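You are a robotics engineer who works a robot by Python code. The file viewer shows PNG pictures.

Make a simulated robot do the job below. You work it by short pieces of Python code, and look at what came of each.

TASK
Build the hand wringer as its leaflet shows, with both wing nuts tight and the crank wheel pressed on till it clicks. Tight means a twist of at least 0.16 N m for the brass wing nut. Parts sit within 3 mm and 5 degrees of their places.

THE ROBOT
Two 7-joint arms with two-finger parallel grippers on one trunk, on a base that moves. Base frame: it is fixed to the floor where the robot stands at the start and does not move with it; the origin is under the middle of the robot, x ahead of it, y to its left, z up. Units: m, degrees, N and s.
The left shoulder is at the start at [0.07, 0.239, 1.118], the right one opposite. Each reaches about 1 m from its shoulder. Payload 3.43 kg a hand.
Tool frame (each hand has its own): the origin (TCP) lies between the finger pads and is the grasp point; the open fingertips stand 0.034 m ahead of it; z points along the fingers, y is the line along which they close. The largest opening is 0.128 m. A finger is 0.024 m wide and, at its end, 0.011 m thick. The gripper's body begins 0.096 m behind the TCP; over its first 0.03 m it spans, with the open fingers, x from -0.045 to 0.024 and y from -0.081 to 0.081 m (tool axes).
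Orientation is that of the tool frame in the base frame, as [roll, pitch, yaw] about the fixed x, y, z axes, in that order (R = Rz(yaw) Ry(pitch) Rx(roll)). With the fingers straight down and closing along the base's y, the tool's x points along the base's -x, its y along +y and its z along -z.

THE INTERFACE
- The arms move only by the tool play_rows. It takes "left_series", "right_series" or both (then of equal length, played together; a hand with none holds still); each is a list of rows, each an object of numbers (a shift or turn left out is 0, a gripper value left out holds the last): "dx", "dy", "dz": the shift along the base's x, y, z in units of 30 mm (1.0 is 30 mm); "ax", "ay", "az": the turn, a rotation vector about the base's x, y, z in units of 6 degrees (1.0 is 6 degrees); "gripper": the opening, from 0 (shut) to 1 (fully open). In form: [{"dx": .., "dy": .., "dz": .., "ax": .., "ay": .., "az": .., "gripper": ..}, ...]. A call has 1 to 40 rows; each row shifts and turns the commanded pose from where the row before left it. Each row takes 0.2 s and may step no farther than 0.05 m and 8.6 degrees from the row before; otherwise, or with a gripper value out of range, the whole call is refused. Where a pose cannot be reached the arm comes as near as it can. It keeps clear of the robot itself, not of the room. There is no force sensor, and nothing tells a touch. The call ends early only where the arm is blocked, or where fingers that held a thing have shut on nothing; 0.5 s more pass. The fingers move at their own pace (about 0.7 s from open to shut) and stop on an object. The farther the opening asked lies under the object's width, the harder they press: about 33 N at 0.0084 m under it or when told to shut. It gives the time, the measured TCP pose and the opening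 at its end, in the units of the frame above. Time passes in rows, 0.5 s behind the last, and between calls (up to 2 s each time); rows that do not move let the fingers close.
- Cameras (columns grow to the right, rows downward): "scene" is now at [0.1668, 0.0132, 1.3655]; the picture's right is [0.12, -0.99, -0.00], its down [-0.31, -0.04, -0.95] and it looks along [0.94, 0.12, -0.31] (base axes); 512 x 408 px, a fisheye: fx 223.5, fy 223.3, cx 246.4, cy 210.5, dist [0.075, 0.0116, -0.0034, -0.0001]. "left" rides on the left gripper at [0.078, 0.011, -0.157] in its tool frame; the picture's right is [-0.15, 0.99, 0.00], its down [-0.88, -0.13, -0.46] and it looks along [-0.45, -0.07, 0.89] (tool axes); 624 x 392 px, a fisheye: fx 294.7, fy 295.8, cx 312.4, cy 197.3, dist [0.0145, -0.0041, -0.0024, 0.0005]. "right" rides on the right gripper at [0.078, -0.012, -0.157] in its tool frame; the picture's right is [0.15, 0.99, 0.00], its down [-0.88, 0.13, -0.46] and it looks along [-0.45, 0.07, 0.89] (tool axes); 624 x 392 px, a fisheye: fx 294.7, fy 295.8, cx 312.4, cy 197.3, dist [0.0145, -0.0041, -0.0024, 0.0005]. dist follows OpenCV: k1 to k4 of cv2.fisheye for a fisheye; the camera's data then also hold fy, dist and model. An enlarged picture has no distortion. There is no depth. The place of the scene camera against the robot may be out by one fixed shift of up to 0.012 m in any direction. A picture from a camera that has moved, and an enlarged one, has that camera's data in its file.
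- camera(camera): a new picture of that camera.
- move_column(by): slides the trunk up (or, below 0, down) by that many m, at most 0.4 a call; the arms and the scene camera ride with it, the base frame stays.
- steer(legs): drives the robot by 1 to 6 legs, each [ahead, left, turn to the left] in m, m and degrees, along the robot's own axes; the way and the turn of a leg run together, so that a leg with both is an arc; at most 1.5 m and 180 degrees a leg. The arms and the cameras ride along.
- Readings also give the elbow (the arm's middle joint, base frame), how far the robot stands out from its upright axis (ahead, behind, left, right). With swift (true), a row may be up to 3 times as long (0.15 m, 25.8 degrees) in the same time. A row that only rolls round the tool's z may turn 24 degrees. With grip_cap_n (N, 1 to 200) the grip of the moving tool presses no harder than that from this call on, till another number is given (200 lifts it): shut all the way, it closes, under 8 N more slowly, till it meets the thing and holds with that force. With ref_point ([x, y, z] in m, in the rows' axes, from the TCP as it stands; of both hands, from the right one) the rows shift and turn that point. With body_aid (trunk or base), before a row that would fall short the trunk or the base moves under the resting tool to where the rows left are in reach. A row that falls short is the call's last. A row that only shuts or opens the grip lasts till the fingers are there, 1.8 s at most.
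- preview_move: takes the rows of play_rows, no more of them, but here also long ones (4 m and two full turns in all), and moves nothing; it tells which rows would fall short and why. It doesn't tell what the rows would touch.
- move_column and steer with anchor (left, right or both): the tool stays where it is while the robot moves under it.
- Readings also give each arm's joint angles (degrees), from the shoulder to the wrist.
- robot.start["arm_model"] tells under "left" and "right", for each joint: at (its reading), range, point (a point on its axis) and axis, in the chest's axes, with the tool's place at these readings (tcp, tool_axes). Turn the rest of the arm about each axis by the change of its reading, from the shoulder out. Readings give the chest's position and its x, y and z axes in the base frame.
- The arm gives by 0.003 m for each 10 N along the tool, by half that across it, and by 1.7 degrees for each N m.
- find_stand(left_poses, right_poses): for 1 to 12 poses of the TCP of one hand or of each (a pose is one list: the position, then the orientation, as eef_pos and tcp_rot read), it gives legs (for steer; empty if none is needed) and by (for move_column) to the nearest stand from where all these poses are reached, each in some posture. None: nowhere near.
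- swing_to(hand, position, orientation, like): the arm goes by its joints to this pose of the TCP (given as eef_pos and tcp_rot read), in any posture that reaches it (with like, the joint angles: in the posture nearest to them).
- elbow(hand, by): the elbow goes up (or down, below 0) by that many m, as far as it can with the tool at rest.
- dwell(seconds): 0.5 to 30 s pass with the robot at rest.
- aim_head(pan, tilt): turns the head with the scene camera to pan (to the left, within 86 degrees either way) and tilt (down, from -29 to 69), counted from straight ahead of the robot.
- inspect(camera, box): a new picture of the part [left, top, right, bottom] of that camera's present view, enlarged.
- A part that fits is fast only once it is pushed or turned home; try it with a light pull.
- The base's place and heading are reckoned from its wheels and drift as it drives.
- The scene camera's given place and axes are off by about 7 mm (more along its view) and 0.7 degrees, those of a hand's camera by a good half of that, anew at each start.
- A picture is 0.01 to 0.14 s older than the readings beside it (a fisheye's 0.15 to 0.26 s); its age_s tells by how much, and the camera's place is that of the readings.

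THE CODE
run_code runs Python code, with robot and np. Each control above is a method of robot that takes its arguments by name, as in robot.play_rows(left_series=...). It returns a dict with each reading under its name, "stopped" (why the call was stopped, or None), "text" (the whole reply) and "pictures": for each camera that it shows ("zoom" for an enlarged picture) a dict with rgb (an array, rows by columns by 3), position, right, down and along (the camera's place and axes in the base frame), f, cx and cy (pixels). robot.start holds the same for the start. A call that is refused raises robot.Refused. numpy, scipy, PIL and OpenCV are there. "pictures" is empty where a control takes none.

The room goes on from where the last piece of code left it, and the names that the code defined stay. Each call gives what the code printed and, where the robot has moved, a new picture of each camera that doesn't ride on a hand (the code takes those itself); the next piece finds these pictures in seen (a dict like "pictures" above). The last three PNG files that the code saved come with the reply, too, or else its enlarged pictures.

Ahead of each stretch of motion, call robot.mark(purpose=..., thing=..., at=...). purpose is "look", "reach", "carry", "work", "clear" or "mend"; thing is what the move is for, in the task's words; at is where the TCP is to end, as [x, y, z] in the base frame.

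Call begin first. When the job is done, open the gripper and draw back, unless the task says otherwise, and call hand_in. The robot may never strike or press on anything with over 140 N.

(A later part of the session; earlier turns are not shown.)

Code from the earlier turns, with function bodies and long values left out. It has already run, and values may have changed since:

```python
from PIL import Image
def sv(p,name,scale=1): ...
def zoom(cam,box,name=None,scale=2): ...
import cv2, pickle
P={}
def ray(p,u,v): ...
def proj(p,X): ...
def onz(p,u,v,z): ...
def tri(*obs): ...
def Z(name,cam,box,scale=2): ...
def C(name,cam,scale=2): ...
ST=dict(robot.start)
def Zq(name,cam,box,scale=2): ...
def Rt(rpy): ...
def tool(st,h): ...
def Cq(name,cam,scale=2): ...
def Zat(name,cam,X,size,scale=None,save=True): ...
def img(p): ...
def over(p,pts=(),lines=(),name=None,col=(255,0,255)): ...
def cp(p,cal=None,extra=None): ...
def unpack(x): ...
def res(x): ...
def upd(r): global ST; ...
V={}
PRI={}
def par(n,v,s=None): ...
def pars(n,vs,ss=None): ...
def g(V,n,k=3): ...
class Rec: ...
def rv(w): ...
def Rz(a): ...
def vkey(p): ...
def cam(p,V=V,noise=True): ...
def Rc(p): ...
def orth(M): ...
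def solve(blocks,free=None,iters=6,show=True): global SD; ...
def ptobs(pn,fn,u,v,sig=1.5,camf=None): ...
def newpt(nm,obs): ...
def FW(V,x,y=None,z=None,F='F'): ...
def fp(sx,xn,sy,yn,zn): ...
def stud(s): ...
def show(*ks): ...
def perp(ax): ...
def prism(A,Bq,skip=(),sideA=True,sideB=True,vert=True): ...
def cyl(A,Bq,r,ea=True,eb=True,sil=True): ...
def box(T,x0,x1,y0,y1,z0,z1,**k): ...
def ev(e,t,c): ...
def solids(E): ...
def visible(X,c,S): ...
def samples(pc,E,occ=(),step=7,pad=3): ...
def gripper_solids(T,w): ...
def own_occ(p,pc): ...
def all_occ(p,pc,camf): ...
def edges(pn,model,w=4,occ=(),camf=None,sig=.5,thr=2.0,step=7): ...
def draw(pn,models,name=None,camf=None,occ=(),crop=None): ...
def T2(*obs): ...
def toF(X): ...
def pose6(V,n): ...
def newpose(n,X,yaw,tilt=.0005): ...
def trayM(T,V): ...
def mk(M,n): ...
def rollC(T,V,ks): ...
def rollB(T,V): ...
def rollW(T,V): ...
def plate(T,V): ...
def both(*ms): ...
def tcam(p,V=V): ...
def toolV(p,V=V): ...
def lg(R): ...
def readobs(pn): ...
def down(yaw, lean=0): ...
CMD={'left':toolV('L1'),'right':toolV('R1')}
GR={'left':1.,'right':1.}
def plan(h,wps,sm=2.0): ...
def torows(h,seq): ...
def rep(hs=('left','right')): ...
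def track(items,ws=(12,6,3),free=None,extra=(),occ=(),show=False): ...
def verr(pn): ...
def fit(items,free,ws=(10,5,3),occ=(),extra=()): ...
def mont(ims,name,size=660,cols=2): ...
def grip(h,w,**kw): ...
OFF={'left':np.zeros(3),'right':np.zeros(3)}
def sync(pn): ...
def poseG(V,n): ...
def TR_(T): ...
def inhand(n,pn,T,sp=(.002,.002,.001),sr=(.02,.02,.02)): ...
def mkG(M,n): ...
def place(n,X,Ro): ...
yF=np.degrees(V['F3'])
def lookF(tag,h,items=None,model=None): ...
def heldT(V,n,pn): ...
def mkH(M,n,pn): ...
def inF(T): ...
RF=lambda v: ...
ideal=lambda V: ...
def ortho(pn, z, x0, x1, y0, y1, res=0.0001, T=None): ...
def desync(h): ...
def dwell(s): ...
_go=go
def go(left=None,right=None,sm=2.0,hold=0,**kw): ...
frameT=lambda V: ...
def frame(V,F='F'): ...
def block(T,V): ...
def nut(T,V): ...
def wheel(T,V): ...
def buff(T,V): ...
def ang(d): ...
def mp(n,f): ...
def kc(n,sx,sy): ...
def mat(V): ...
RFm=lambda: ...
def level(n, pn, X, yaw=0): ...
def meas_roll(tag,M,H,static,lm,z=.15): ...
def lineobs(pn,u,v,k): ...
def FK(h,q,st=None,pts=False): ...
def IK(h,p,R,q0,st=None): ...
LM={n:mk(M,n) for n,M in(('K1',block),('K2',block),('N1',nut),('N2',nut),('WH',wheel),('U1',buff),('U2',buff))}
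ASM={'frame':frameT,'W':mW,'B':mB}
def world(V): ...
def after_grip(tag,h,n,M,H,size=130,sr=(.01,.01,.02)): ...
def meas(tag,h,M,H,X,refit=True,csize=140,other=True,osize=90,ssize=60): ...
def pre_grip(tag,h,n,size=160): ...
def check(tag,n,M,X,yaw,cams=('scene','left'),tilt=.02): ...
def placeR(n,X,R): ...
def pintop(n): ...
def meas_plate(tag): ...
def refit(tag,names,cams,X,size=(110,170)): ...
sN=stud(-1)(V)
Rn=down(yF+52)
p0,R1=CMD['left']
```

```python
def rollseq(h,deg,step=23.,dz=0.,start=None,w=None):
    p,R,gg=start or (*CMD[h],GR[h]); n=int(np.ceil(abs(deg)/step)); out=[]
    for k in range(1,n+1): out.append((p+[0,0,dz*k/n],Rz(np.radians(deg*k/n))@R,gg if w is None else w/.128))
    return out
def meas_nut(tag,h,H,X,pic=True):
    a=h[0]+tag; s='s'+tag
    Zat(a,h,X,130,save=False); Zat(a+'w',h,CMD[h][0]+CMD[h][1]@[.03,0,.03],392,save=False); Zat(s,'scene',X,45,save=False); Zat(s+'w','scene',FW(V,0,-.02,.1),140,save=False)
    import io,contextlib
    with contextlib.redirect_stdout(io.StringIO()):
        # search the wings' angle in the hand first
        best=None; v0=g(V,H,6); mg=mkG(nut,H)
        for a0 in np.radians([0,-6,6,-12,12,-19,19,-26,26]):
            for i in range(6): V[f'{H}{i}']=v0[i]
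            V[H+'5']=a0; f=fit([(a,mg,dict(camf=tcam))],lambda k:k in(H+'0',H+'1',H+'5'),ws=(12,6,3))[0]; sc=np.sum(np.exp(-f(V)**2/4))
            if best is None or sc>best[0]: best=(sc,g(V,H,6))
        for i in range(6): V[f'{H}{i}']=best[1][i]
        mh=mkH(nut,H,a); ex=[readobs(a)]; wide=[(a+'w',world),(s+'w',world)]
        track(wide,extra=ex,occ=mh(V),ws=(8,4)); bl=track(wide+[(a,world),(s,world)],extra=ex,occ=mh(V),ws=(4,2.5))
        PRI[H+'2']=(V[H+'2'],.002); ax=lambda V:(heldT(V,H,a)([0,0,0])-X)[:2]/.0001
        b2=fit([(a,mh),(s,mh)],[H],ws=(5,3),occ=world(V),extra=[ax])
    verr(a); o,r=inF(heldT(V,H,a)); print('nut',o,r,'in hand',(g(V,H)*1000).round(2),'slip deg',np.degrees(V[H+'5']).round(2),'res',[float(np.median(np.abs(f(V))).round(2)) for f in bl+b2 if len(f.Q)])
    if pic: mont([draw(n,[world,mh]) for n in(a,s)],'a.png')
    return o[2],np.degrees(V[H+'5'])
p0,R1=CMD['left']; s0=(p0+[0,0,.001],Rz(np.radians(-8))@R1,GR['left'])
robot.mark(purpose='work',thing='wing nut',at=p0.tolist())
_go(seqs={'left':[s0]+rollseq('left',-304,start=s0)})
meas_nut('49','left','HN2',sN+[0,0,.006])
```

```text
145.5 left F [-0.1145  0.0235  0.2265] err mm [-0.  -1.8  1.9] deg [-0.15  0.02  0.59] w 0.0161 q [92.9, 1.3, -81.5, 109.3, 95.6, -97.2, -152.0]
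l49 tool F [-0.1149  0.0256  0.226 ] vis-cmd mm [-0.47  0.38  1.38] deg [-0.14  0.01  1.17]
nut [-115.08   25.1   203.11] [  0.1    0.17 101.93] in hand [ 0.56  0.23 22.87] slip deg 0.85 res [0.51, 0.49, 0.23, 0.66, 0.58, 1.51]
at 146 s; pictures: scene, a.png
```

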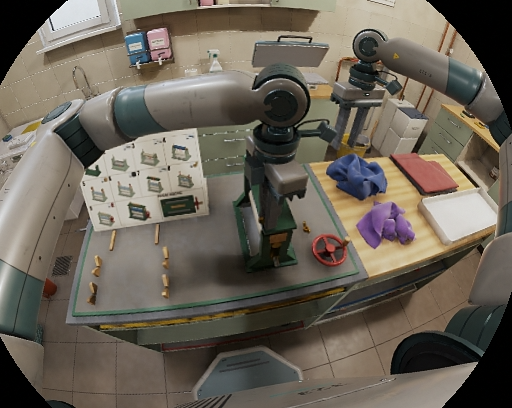

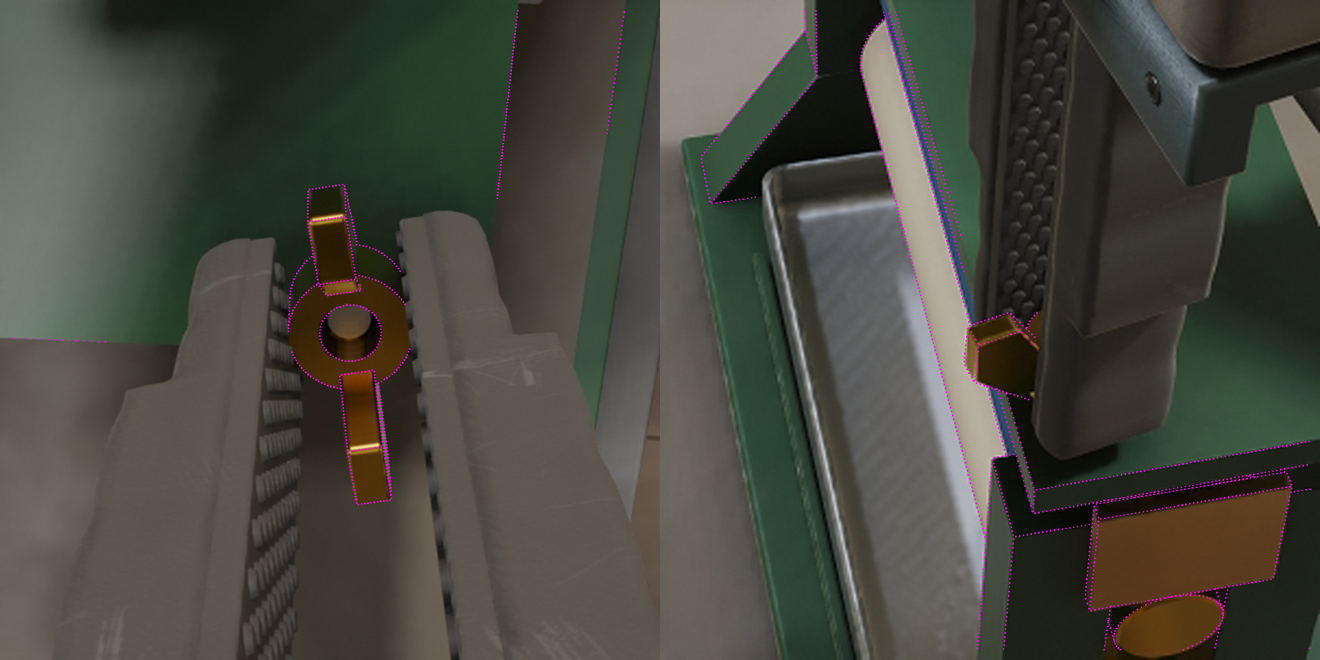

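```python
def stroke(h,back=180,fwd=180,dz=0.,cap=20,dxy=(0,0),step=23.):
    p,R=CMD[h]; wo=.054/.128
    S=[(p,R,wo)]
    if dz or any(dxy):
        S.append((p+RF([*dxy,dz]),Rz(np.radians(8))@R,wo)); back-=8
    S+=rollseq(h,back,start=S[-1]); p,R,_=S[-1]; S+=[(p,R,wo),(p,R,0.)]
    if fwd: S+=rollseq(h,-fwd,start=S[-1],step=step)
    return _go(seqs={h:S},grip_cap_n=cap)
robot.mark(purpose='work',thing='wing nut',at=CMD['left'][0].tolist())
stroke('left'); z,sl=meas_nut('50','left','HN2',sN+[0,0,.006])
```

```text
152.0 left F [-0.1149  0.0243  0.2246] err mm [-0.5 -0.9 -0. ] deg [-0.25  0.01  0.19] w 0.0161 q [91.1, 1.1, -80.7, 109.4, 94.2, -98.5, -152.0]
l50 tool F [-0.1149  0.0255  0.2239] vis-cmd mm [-0.46  0.23 -0.74] deg [-0.09  0.02  0.76]
nut [-115.07   25.06  202.45] [  0.09  -0.03 101.95] in hand [ 0.47  0.22 21.4 ] slip deg 1.28 res [0.48, 0.44, 0.22, 0.62, 0.67, 1.33]
at 152 s; pictures: scene, a.png
```

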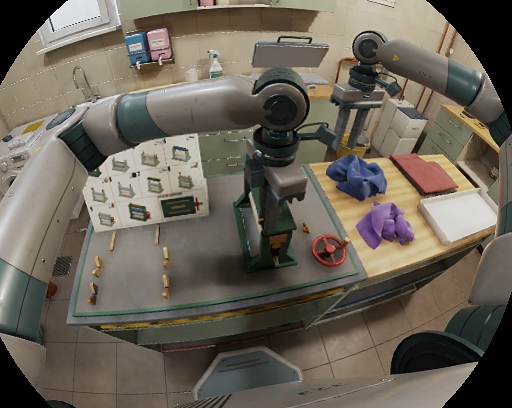

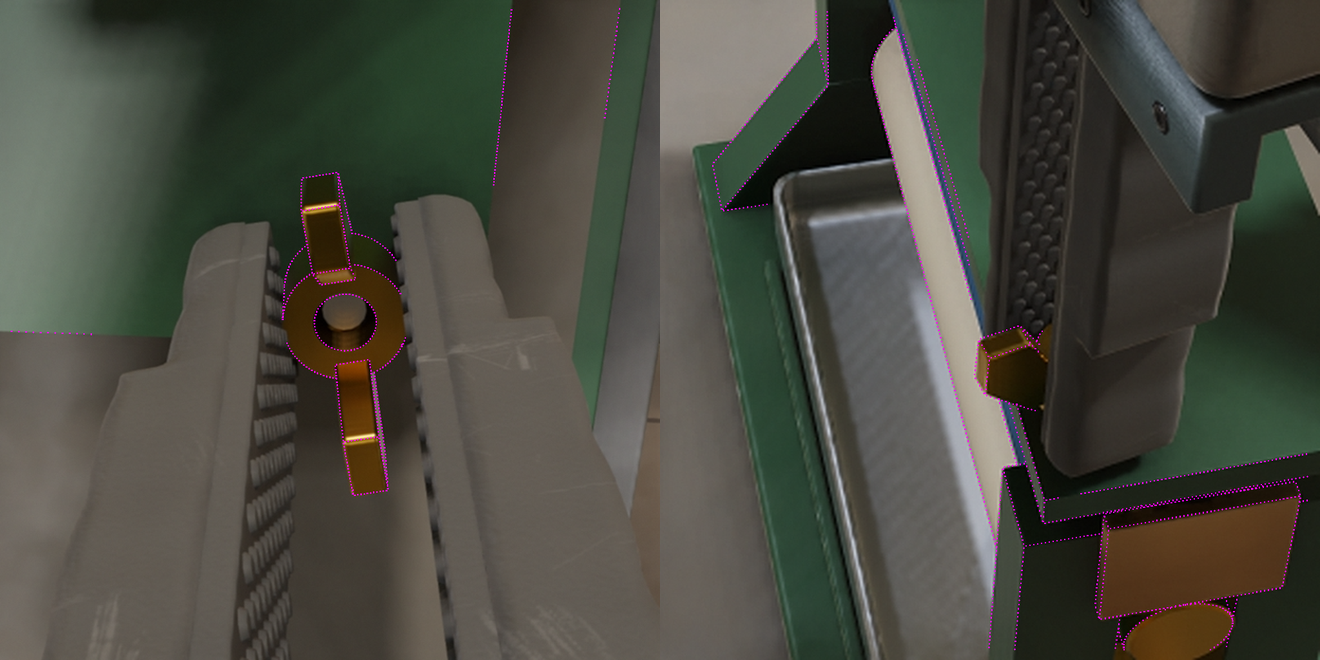

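```python
robot.mark(purpose='work',thing='wing nut',at=CMD['left'][0].tolist())
for i in range(5):
    z0=z; stroke('left'); z,sl=meas_nut(f'51_{i}','left','HN2',sN+[0,0,.004])
    if abs(sl)>6 or not .3<z0-z<1.0 or z<199.5: break
```

```text
158.2 left F [-0.1148  0.0239  0.2241] err mm [-0.3 -1.4 -0.5] deg [-0.27  0.11  0.19] w 0.0161 q [92.3, 1.1, -80.8, 109.1, 95.2, -98.1, -152.2]
l51_0 tool F [-0.1148  0.0251  0.2235] vis-cmd mm [-0.34 -0.18 -1.09] deg [-0.09  0.1   1.17]
nut [-115.04   25.03  201.97] [  0.17   0.03 102.73] in hand [ 0.09  0.21 21.54] slip deg 1.65 res [0.46, 0.44, 0.22, 0.6, 0.65, 2.13]
164.4 left F [-0.115   0.0249  0.2241] err mm [-0.5 -0.4 -0.5] deg [-0.17  0.12  0.29] w 0.0161 q [92.3, 1.2, -80.8, 109.3, 95.2, -98.1, -152.0]
l51_1 tool F [-0.115   0.0262  0.2231] vis-cmd mm [-0.54  0.94 -1.46] deg [-0.15  0.07  0.83]
nut [-115.06   25.03  201.33] [  0.15   0.1  102.8 ] in hand [ 1.2   0.25 21.81] slip deg 2.07 res [0.54, 0.41, 0.25, 0.59, 0.53, 1.04]
171.1 left F [-0.1137  0.0225  0.2236] err mm [ 0.7 -2.7 -1. ] deg [-0.43 -0.13  0.19] w 0.0161 q [92.5, 1.3, -80.6, 109.3, 95.2, -97.8, -152.3]
l51_2 tool F [-0.1146  0.0242  0.223 ] vis-cmd mm [-0.19 -1.07 -1.63] deg [-0.45 -0.04  0.6 ]
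nut [-115.06   25.01  200.77] [  0.11   0.24 103.29] in hand [-0.94  0.23 22.2 ] slip deg 2.79 res [0.51, 0.32, 0.22, 0.57, 0.67, 1.77]
177.5 left F [-0.1144  0.0234  0.2245] err mm [ 0.1 -1.8 -0.1] deg [-0.33 -0.11  0.29] w 0.0161 q [91.8, 1.2, -80.2, 109.3, 94.8, -98.5, -152.1]
l51_3 tool F [-0.1148  0.0246  0.2237] vis-cmd mm [-0.36 -0.63 -0.92] deg [-0.3  -0.07  0.71]
nut [-115.06   24.99  200.03] [  0.04  -0.33 103.28] in hand [-0.4   0.18 23.65] slip deg 2.67 res [0.48, 0.33, 0.24, 0.56, 0.68, 1.04]
184.0 left F [-0.1135  0.0243  0.224 ] err mm [ 1.  -0.9 -0.6] deg [-0.14 -0.07  0.29] w 0.0161 q [91.4, 1.1, -80.3, 109.4, 94.5, -98.7, -151.9]
l51_4 tool F [-0.1149  0.0254  0.2228] vis-cmd mm [-0.47  0.16 -1.82] deg [-0.15 -0.07  0.91]
nut [-115.07   25.02  199.35] [  0.01   0.01 103.57] in hand [ 0.43  0.23 23.43] slip deg 2.76 res [0.55, 0.45, 0.29, 0.58, 0.62, 1.24]
at 184 s; pictures: scene, a.png
```

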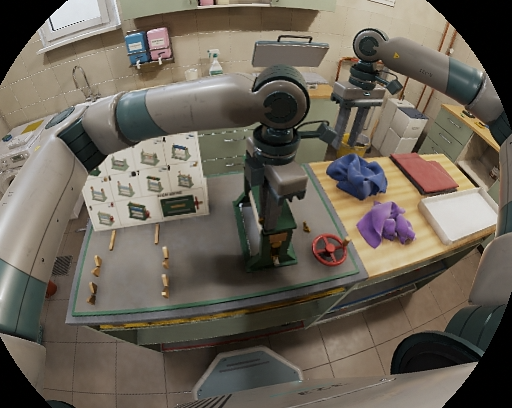

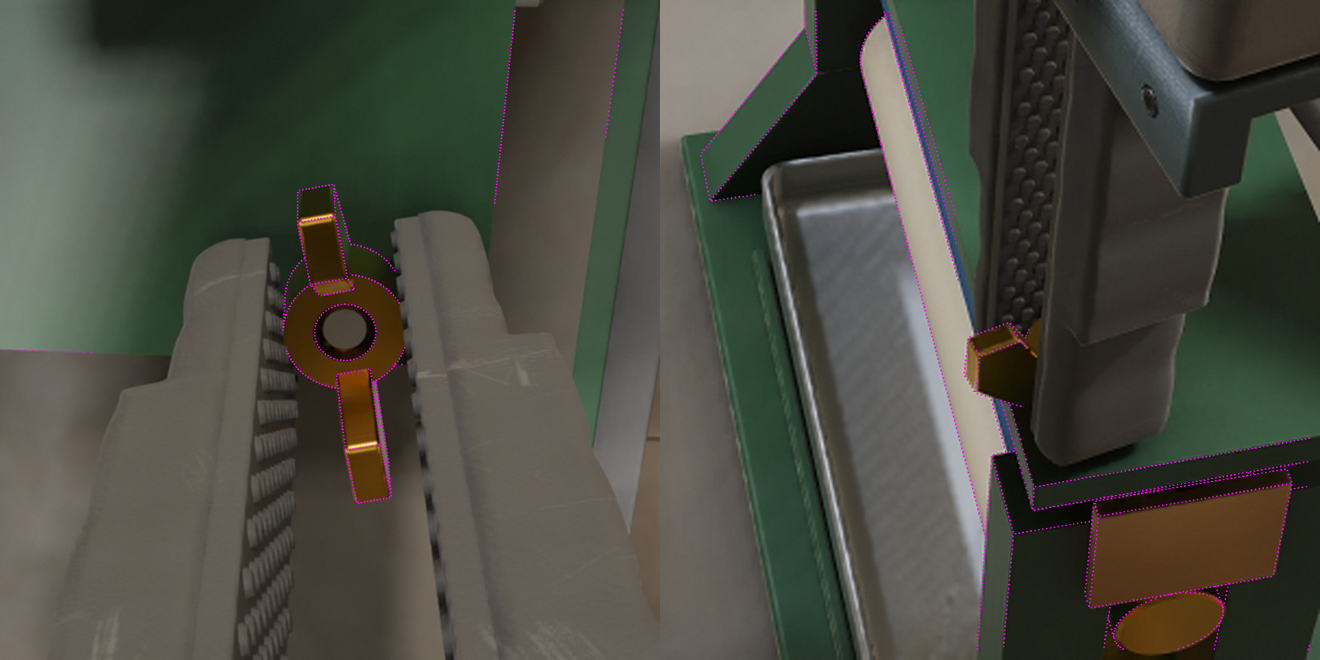

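```python
robot.mark(purpose='work',thing='wing nut',at=CMD['left'][0].tolist())
stroke('left',back=182,cap=12); z,sl=meas_nut('52','left','HN2',sN+[0,0,.004])
if abs(sl)<5:
    stroke('left',back=180,fwd=115,cap=12); z,sl=meas_nut('53','left','HN2',sN+[0,0,.004])
refit('53',['AP'],('scene','right'),FW(V,-.02,0,.18))
```

```text
STOPPED stopped in row 19 (left hand): the held thing left the tool; the commanded pose is now the measured one
time_s: 192.9
left_eef_pos: [0.7381, -0.1523, 1.1296]
left_tcp_rot: [179.3, -1.0, -60.4]
left_gripper_width: 0.0026
left_joint angles: [90.2, 0.9, -79.4, 109.5, 93.6, -98.6, -149.8]
left_elbow: [0.7049, 0.185, 1.3085]
right_eef_pos: [0.9842, -0.3388, 1.1792]
right_tcp_rot: [180.0, -0.2, -155.8]
right_gripper_width: 0.042
right_joint angles: [112.0, 54.9, -103.4, 98.5, -77.1, 93.0, -143.3]
right_elbow: [0.7878, -0.615, 1.3929]
left joints allow a turn about the tool's z of: [20.0, -320.0]
trunk travel left (down, up): [-0.78, 0.16]
robot x, y, heading: [0.294, -0.1733, 18.2]
stands out: [0.655, 0.299, 0.3, 0.655]
chest position: [0.3032, -0.1761, 1.2999]
chest axes: [[0.9491, 0.315, -0.004], [-0.315, 0.9491, 0.0022], [0.0045, -0.0008, 1.0]]
head pan, tilt: [-12.0, 49.9]
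stopped in row 19 (left hand): the held thing left the tool; the commanded pose is now the measured one
192.9 left F [-0.1165  0.0194  0.2247] err mm [-2.  -5.9  0.1] deg [-1.45  0.36  0.29] w 0.0026 q [90.2, 0.9, -79.4, 109.5, 93.6, -98.6, -149.8]
Traceback (most recent call last):
  File "code73", line 3, in <module>
    stroke('left',back=182,cap=12); z,sl=meas_nut('52','left','HN2',sN+[0,0,.004])
    ~~~~~~^^^^^^^^^^^^^^^^^^^^^^^^
  File "code71", line 9, in stroke
    return _go(seqs={h:S},grip_cap_n=cap)
  File "code17", line 56, in go
    if r['stopped']: print(r['text']); rep(S); raise RuntimeError('stopped')
                                               ^^^^^^^^^^^^^^^^^^^^^^^^^^^^^
RuntimeError: stopped
at 193 s; pictures: scene
```

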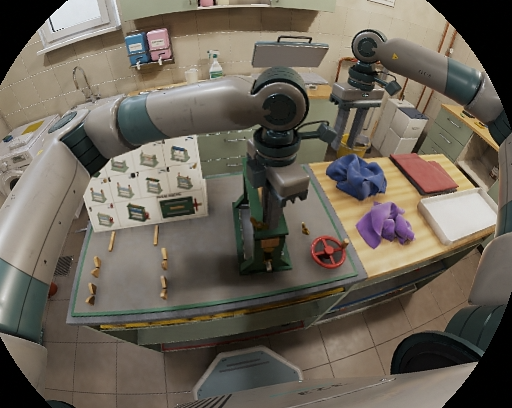

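```python
Zat('l54w','left',CMD['left'][0]+CMD['left'][1]@[.03,0,.03],392); Zat('s54w','scene',FW(V,0,-.02,.1),150); Zat('r54w','right',FW(V,0,0,.1),200)
```

```text
at 193 s; pictures: l54w.png, s54w.png, r54w.png
```

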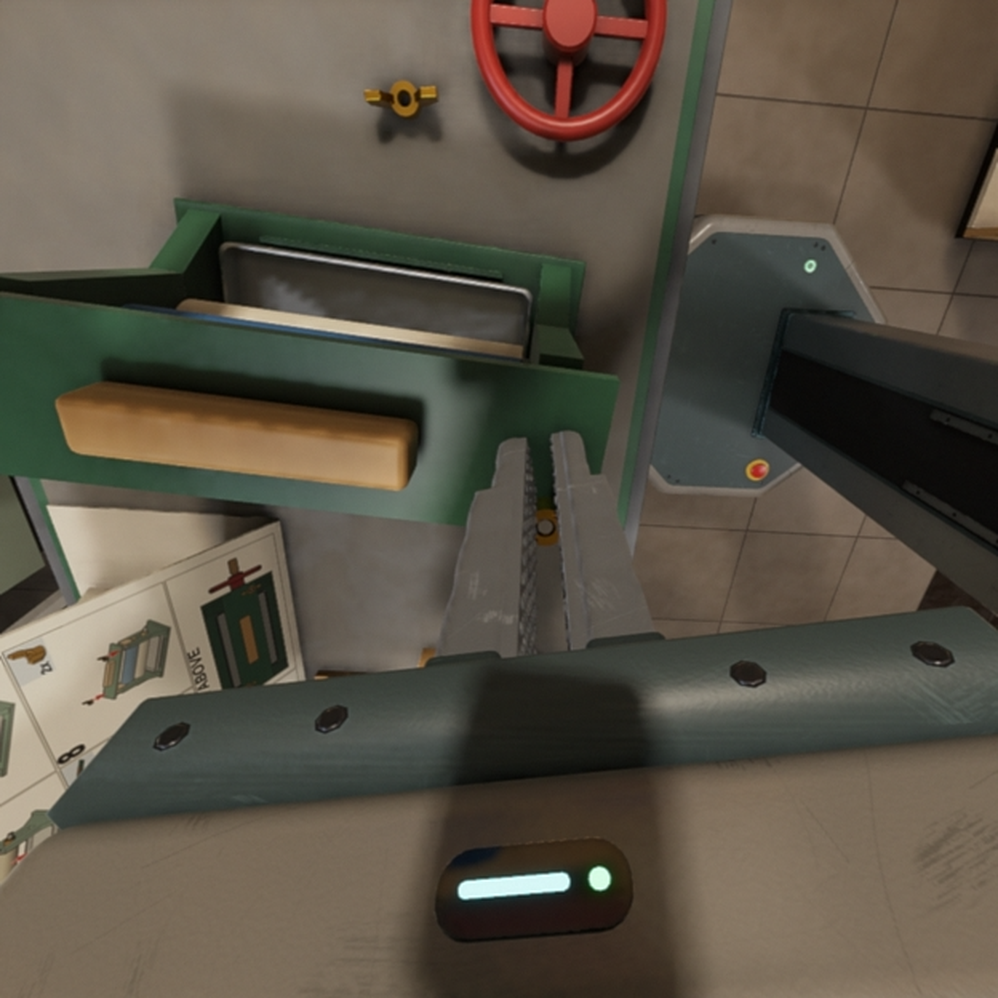

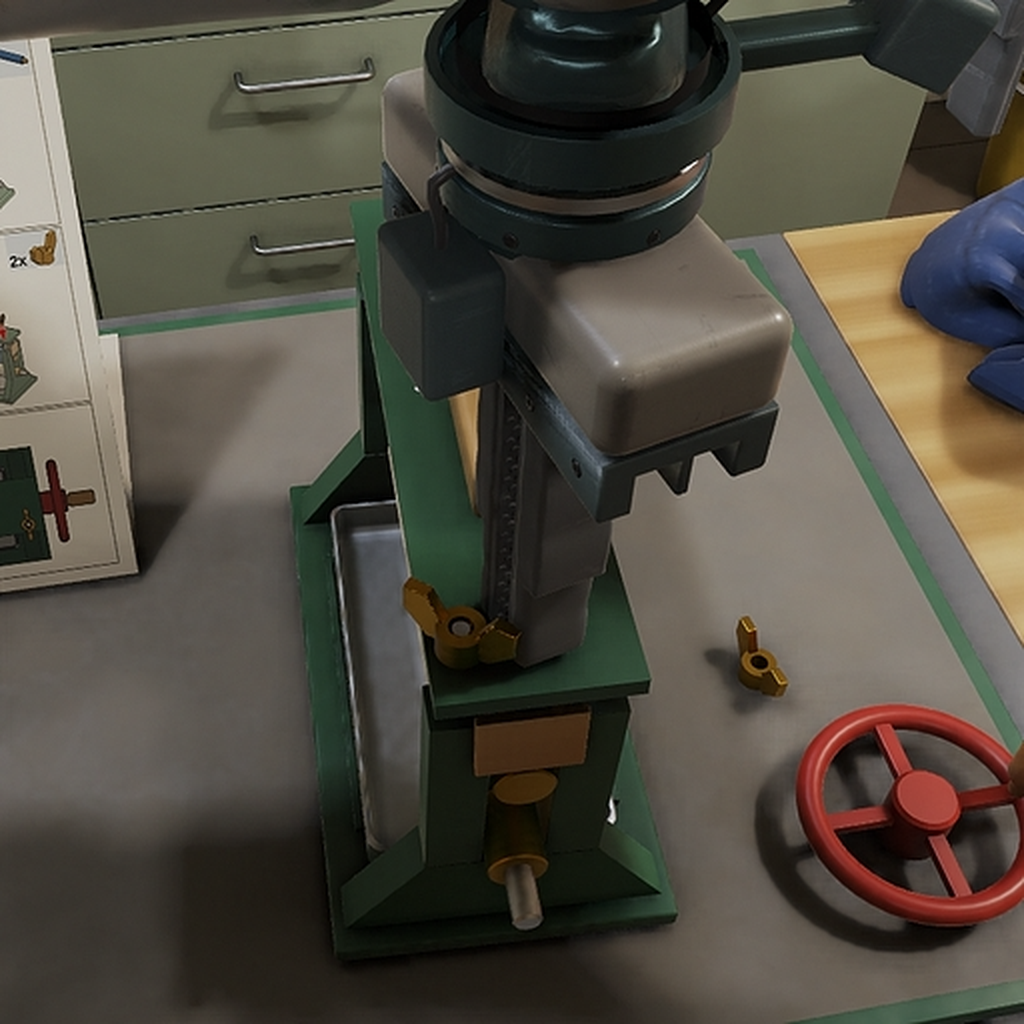

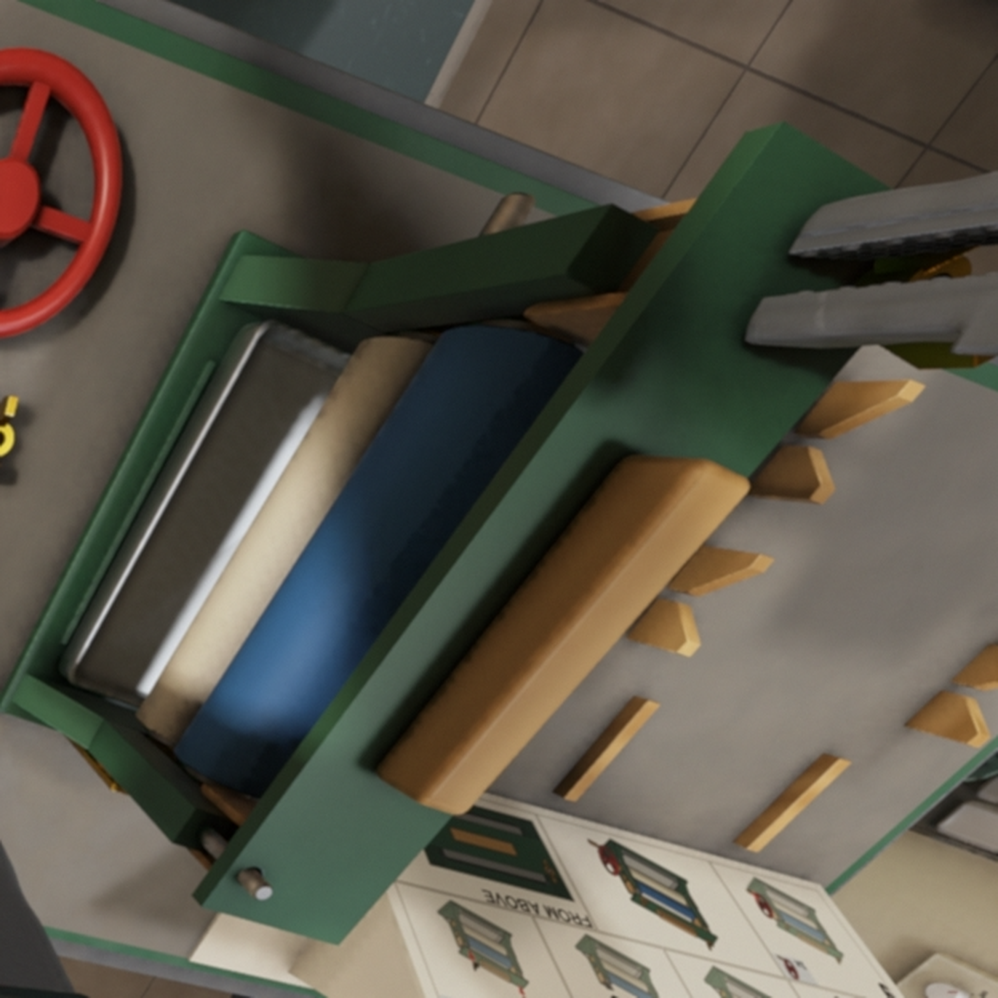

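```python
F_old=g(V,'F',4).copy()
Fo,FR=F_old[:3],Rz(F_old[3])
def xform(E,T):
    o=T([0,0,0]); out=[]
    for e in E:
        if e[0]=='hull': out.append(('hull',T(e[1])))
        elif e[0] in('seg','sil','csolid'): out.append((e[0],T(e[1]),T(e[2]),*e[3:]))
        else: out.append((e[0],T(e[1]),T(e[2])-o,*e[3:]))
    return out
lm=lambda V:sum([m(V) for m in LM.values()],[])
ASM0=sum([m(V) for m in ASM.values()],[])
newpose('G',FW(V,-.012,.012,0),yF-3,tilt=.05)
TG=lambda V:(lambda X,T=pose6(V,'G'):T((np.array(X)-Fo)@FR))
asmG=lambda V:xform(ASM0,TG(V))
ex=[readobs('l54w'),readobs('r54w')]
Zat('r54m','right',g(V,'WH'),130,save=False)
track([('l54w',lm),('s54w',lm),('r54w',lm),('r54m',lm)],ws=(14,8,4,2.5),occ=asmG(V),extra=ex)
for n in('l54w','s54w','r54w','s51_4'): print(n,g(V,vkey(P[n]),6)*1000, cam(n)['position'])
print('scene cam turn',np.degrees(lg(cam('s54w')['R']@cam('s51_4')['R'].T)))
gp=lambda *a:(lambda V:TG(V)(fp(*a)(V)))
pc_=lambda sx,sy:(lambda V:TG(V)(pose6(V,'AP')([sx*V['pl'],sy*V['pw'],0])))
pb=[ptobs('s54w',gp(-1,'xo',1,'wt',0),345,924),ptobs('s54w',gp(-1,'xo',-1,'wt',0),663,892),ptobs('s54w',gp(1,'xi',1,'wt',0),303,525),ptobs('s54w',lambda V:TG(V)(stud(-1)(V)),461,627),
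    ptobs('r54w',gp(-1,'xo',-1,'wp','hp'),612,203),ptobs('r54w',gp(-1,'xi',-1,'wp','hp'),566,273),ptobs('r54w',gp(-1,'xi',-1,'wt',0),221,301),ptobs('r54w',lambda V:TG(V)(stud(1)(V)),264,892),ptobs('l54w',lambda V:TG(V)(stud(-1)(V)),544,526)]
solve(pb,lambda k:k.startswith('G')); print(inF(pose6(V,'G')))
fit([(n,asmG) for n in('l54w','s54w','r54w')],['G'],ws=(6,3,2.5)); print(inF(pose6(V,'G')))
verr('l54w')
draw('s54w',[lm,asmG],'a.png');draw('r54w',[lm,asmG],'b.png')
Zat('s54','scene',TG(V)(stud(-1)(V)),40)
```

```text
[('l54w', 129, 0.8), ('s54w', 182, 0.58), ('r54w', 43, 2.05), ('r54m', 174, 1.79)]
l54w [ 1.6674 -0.7359  0.2974 -0.1297 -2.9026  2.3383] [ 0.772  -0.2221  1.288 ]
s54w [ 2.4114 -2.1383 -0.1031 -5.2251 -2.2185  4.3494] [ 0.4537 -0.1409  1.4789]
r54w [ 0.8326  0.0324 -0.271  -0.6492 -1.2837 -1.1601] [ 0.9184 -0.3789  1.3339]
s51_4 [ 0.087   0.0432  0.1253 -0.4188  0.436  -0.1686] [ 0.4512 -0.1388  1.4757]
scene cam turn [-0.2656 -0.1406  0.318 ]
n 18 median|r| 0.79 max 6.0
(array([-5.8 ,  7.8 ,  2.75]), array([-0.22, -0.05, -3.74]))
[('l54w', 299, 1.91), ('s54w', 319, 1.24), ('r54w', 600, 0.9)]
(array([-7.37,  9.13,  0.85]), array([-0.02,  0.48, -3.47]))
l54w tool F [-0.115   0.0188  0.224 ] vis-cmd mm [-0.52 -6.42 -0.62] deg [-1.56  0.22  0.42]
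at 193 s; pictures: a.png, b.png, s54.png
```

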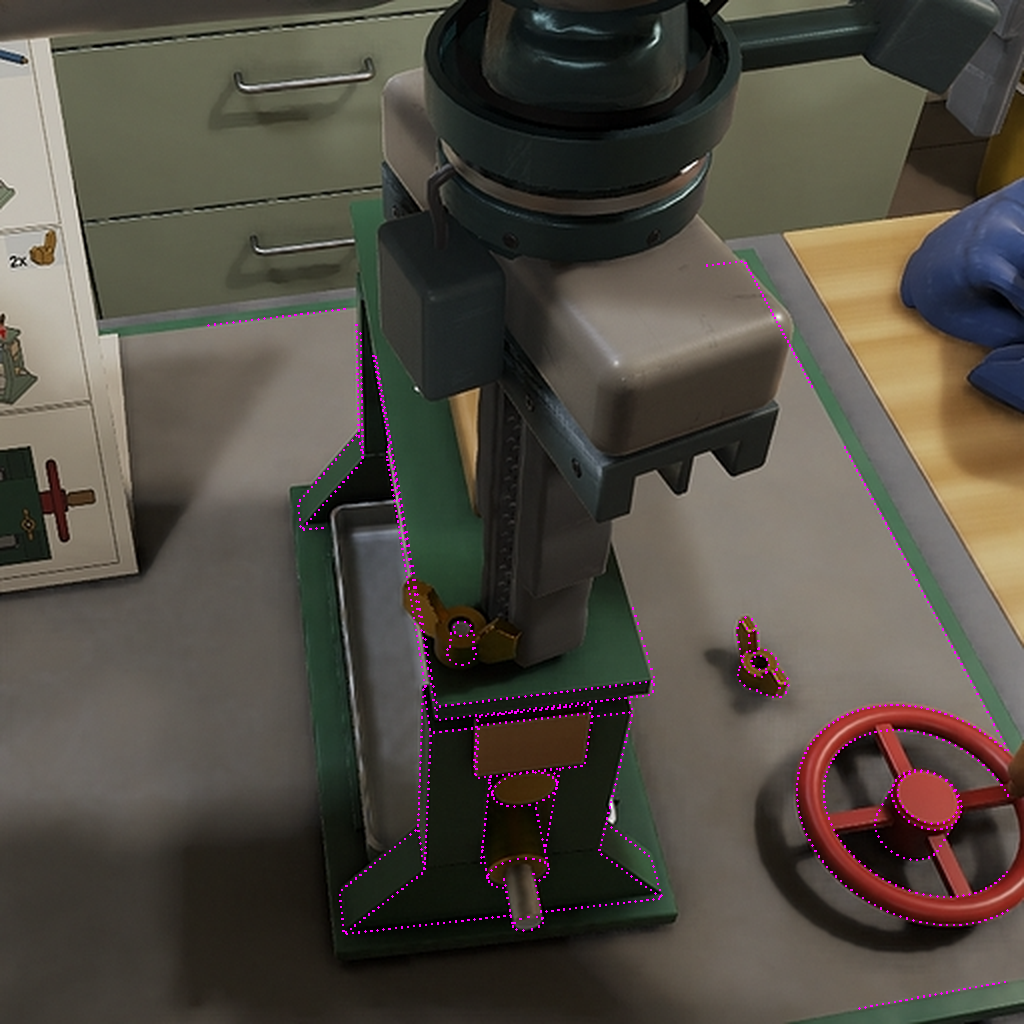

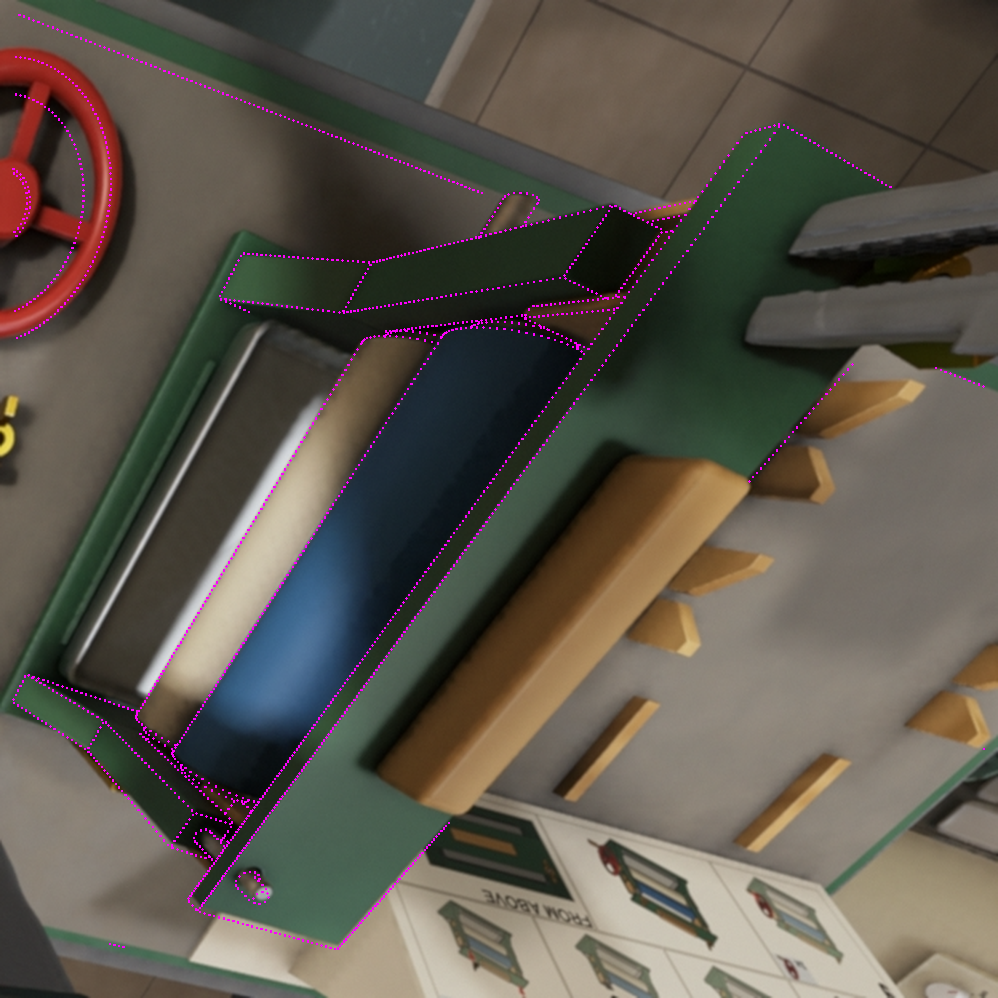

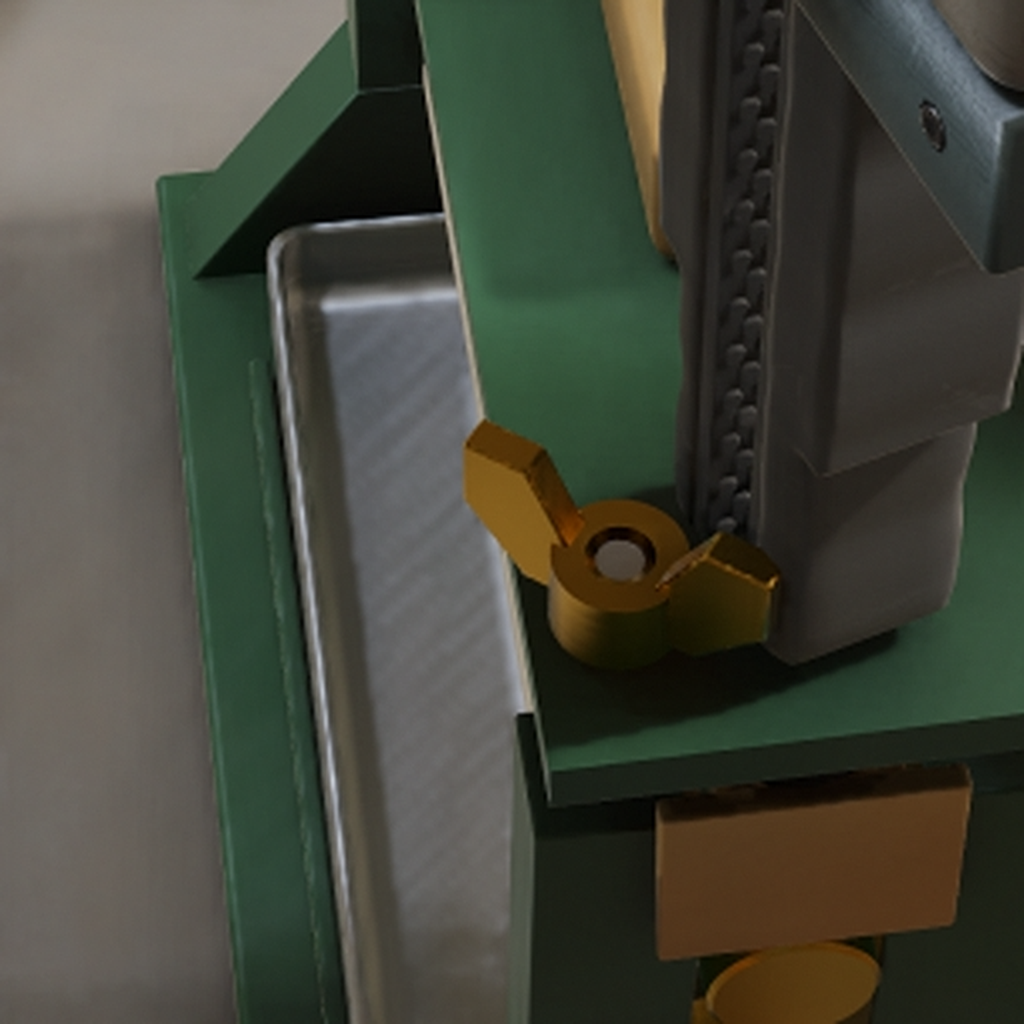

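```python
CMD['left']=tool(ST,'left'); OFF['left']=np.zeros(3)
dwell(1.0); print(ST['text'])
Zat('l55w','left',CMD['left'][0]+CMD['left'][1]@[.03,0,.03],392,save=False); Zat('s55w','scene',FW(V,0,-.02,.1),150,save=False); Zat('r55w','right',FW(V,0,0,.1),200,save=False); Zat('r55m','right',g(V,'WH'),130,save=False)
draw('l55w',[lm,asmG],'a.png');draw('s55w',[lm,asmG],'b.png');draw('r55m',[lm,asmG],'c.png')
```

```text
time_s: 193.9
left_eef_pos: [0.7383, -0.1533, 1.1281]
left_tcp_rot: [179.3, -0.9, -60.4]
left_gripper_width: 0.0
left_joint angles: [90.2, 0.9, -79.5, 109.5, 93.6, -98.6, -149.8]
left_elbow: [0.7034, 0.1837, 1.3091]
right_eef_pos: [0.9817, -0.3407, 1.1791]
right_tcp_rot: [-179.9, -0.2, -155.9]
right_gripper_width: 0.042
right_joint angles: [112.0, 55.1, -103.4, 98.6, -77.1, 93.0, -143.4]
right_elbow: [0.7856, -0.615, 1.3949]
trunk travel left (down, up): [-0.78, 0.16]
robot x, y, heading: [0.2941, -0.1736, 18.1]
stands out: [0.655, 0.299, 0.3, 0.655]
chest position: [0.3033, -0.176, 1.2999]
chest axes: [[0.9494, 0.314, -0.0041], [-0.314, 0.9494, 0.0019], [0.0045, -0.0005, 1.0]]
head pan, tilt: [-12.0, 49.9]
at 194 s; pictures: scene, a.png, b.png, c.png
```

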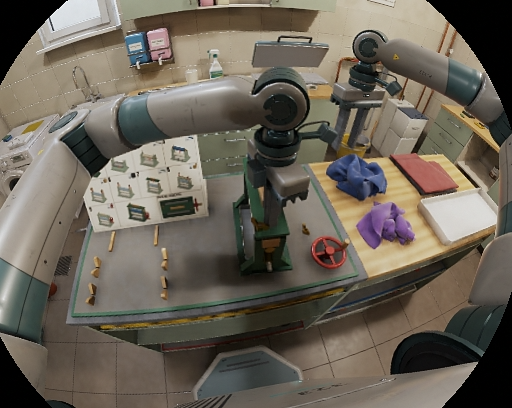

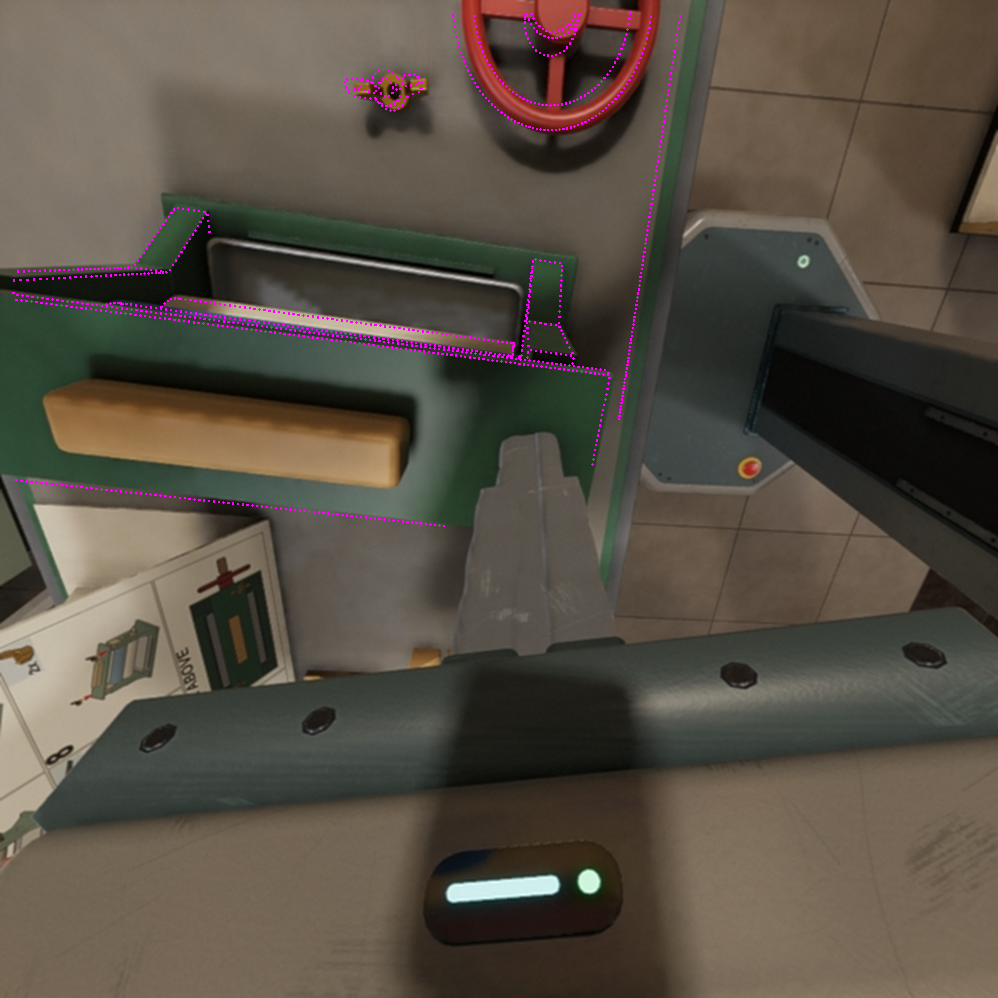

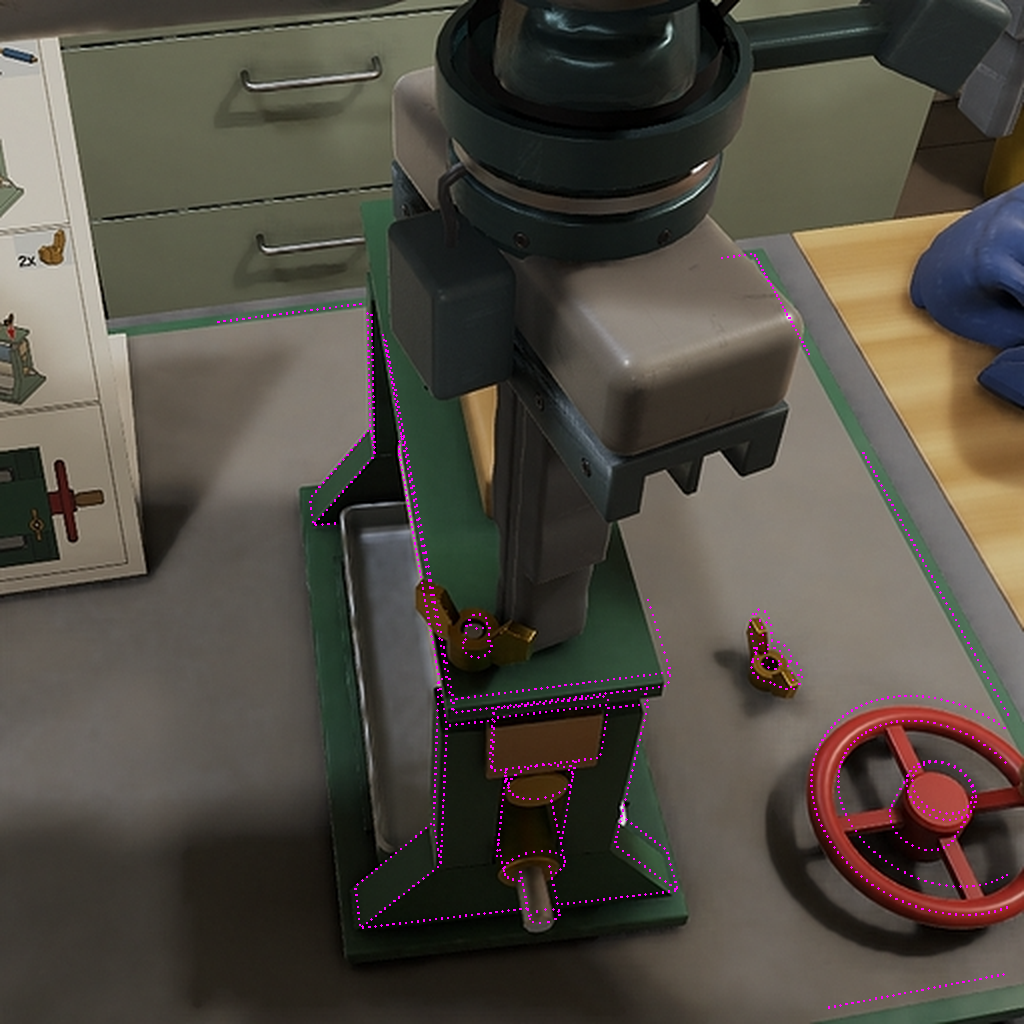

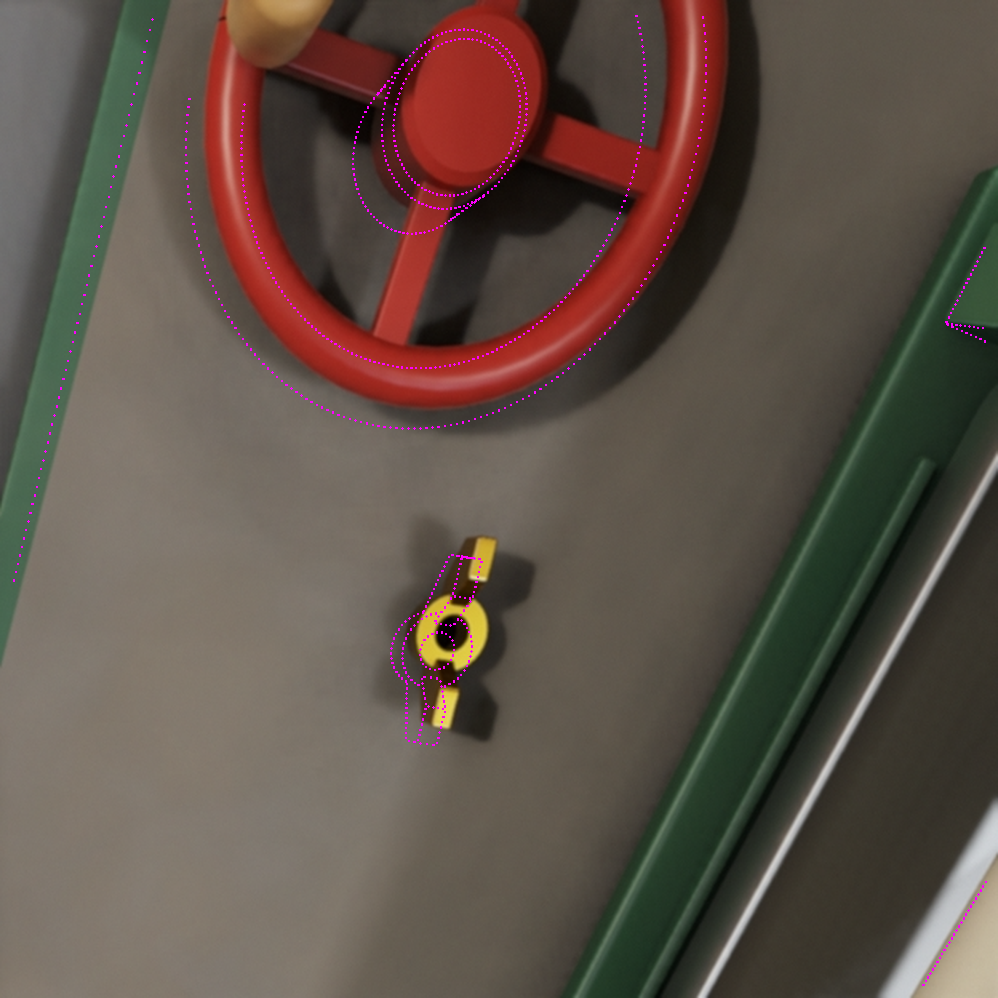

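```python
def rewarp(src,dst):
    a,b=P[src],P[dst]; k=b['f']/a['f']; M=np.array([[k,0,b['cx']-k*a['cx']],[0,k,b['cy']-k*a['cy']]])
    return cv2.warpAffine(a['rgb'].astype(np.uint8),M,b['rgb'].shape[1::-1],flags=cv2.INTER_CUBIC)
def ana(src,dst,name):
    A=cv2.cvtColor(rewarp(src,dst),cv2.COLOR_RGB2GRAY); Bq=cv2.cvtColor(P[dst]['rgb'].astype(np.uint8),cv2.COLOR_RGB2GRAY)
    Image.fromarray(np.clip(np.dstack([A,Bq,Bq])*1.4,0,255).astype(np.uint8)).resize((1200,1200),Image.LANCZOS).save(name)
ana('s51_4w','s55w','a.png'); ana('r45w','r55w','b.png')
```

```text
at 194 s; pictures: a.png, b.png
```

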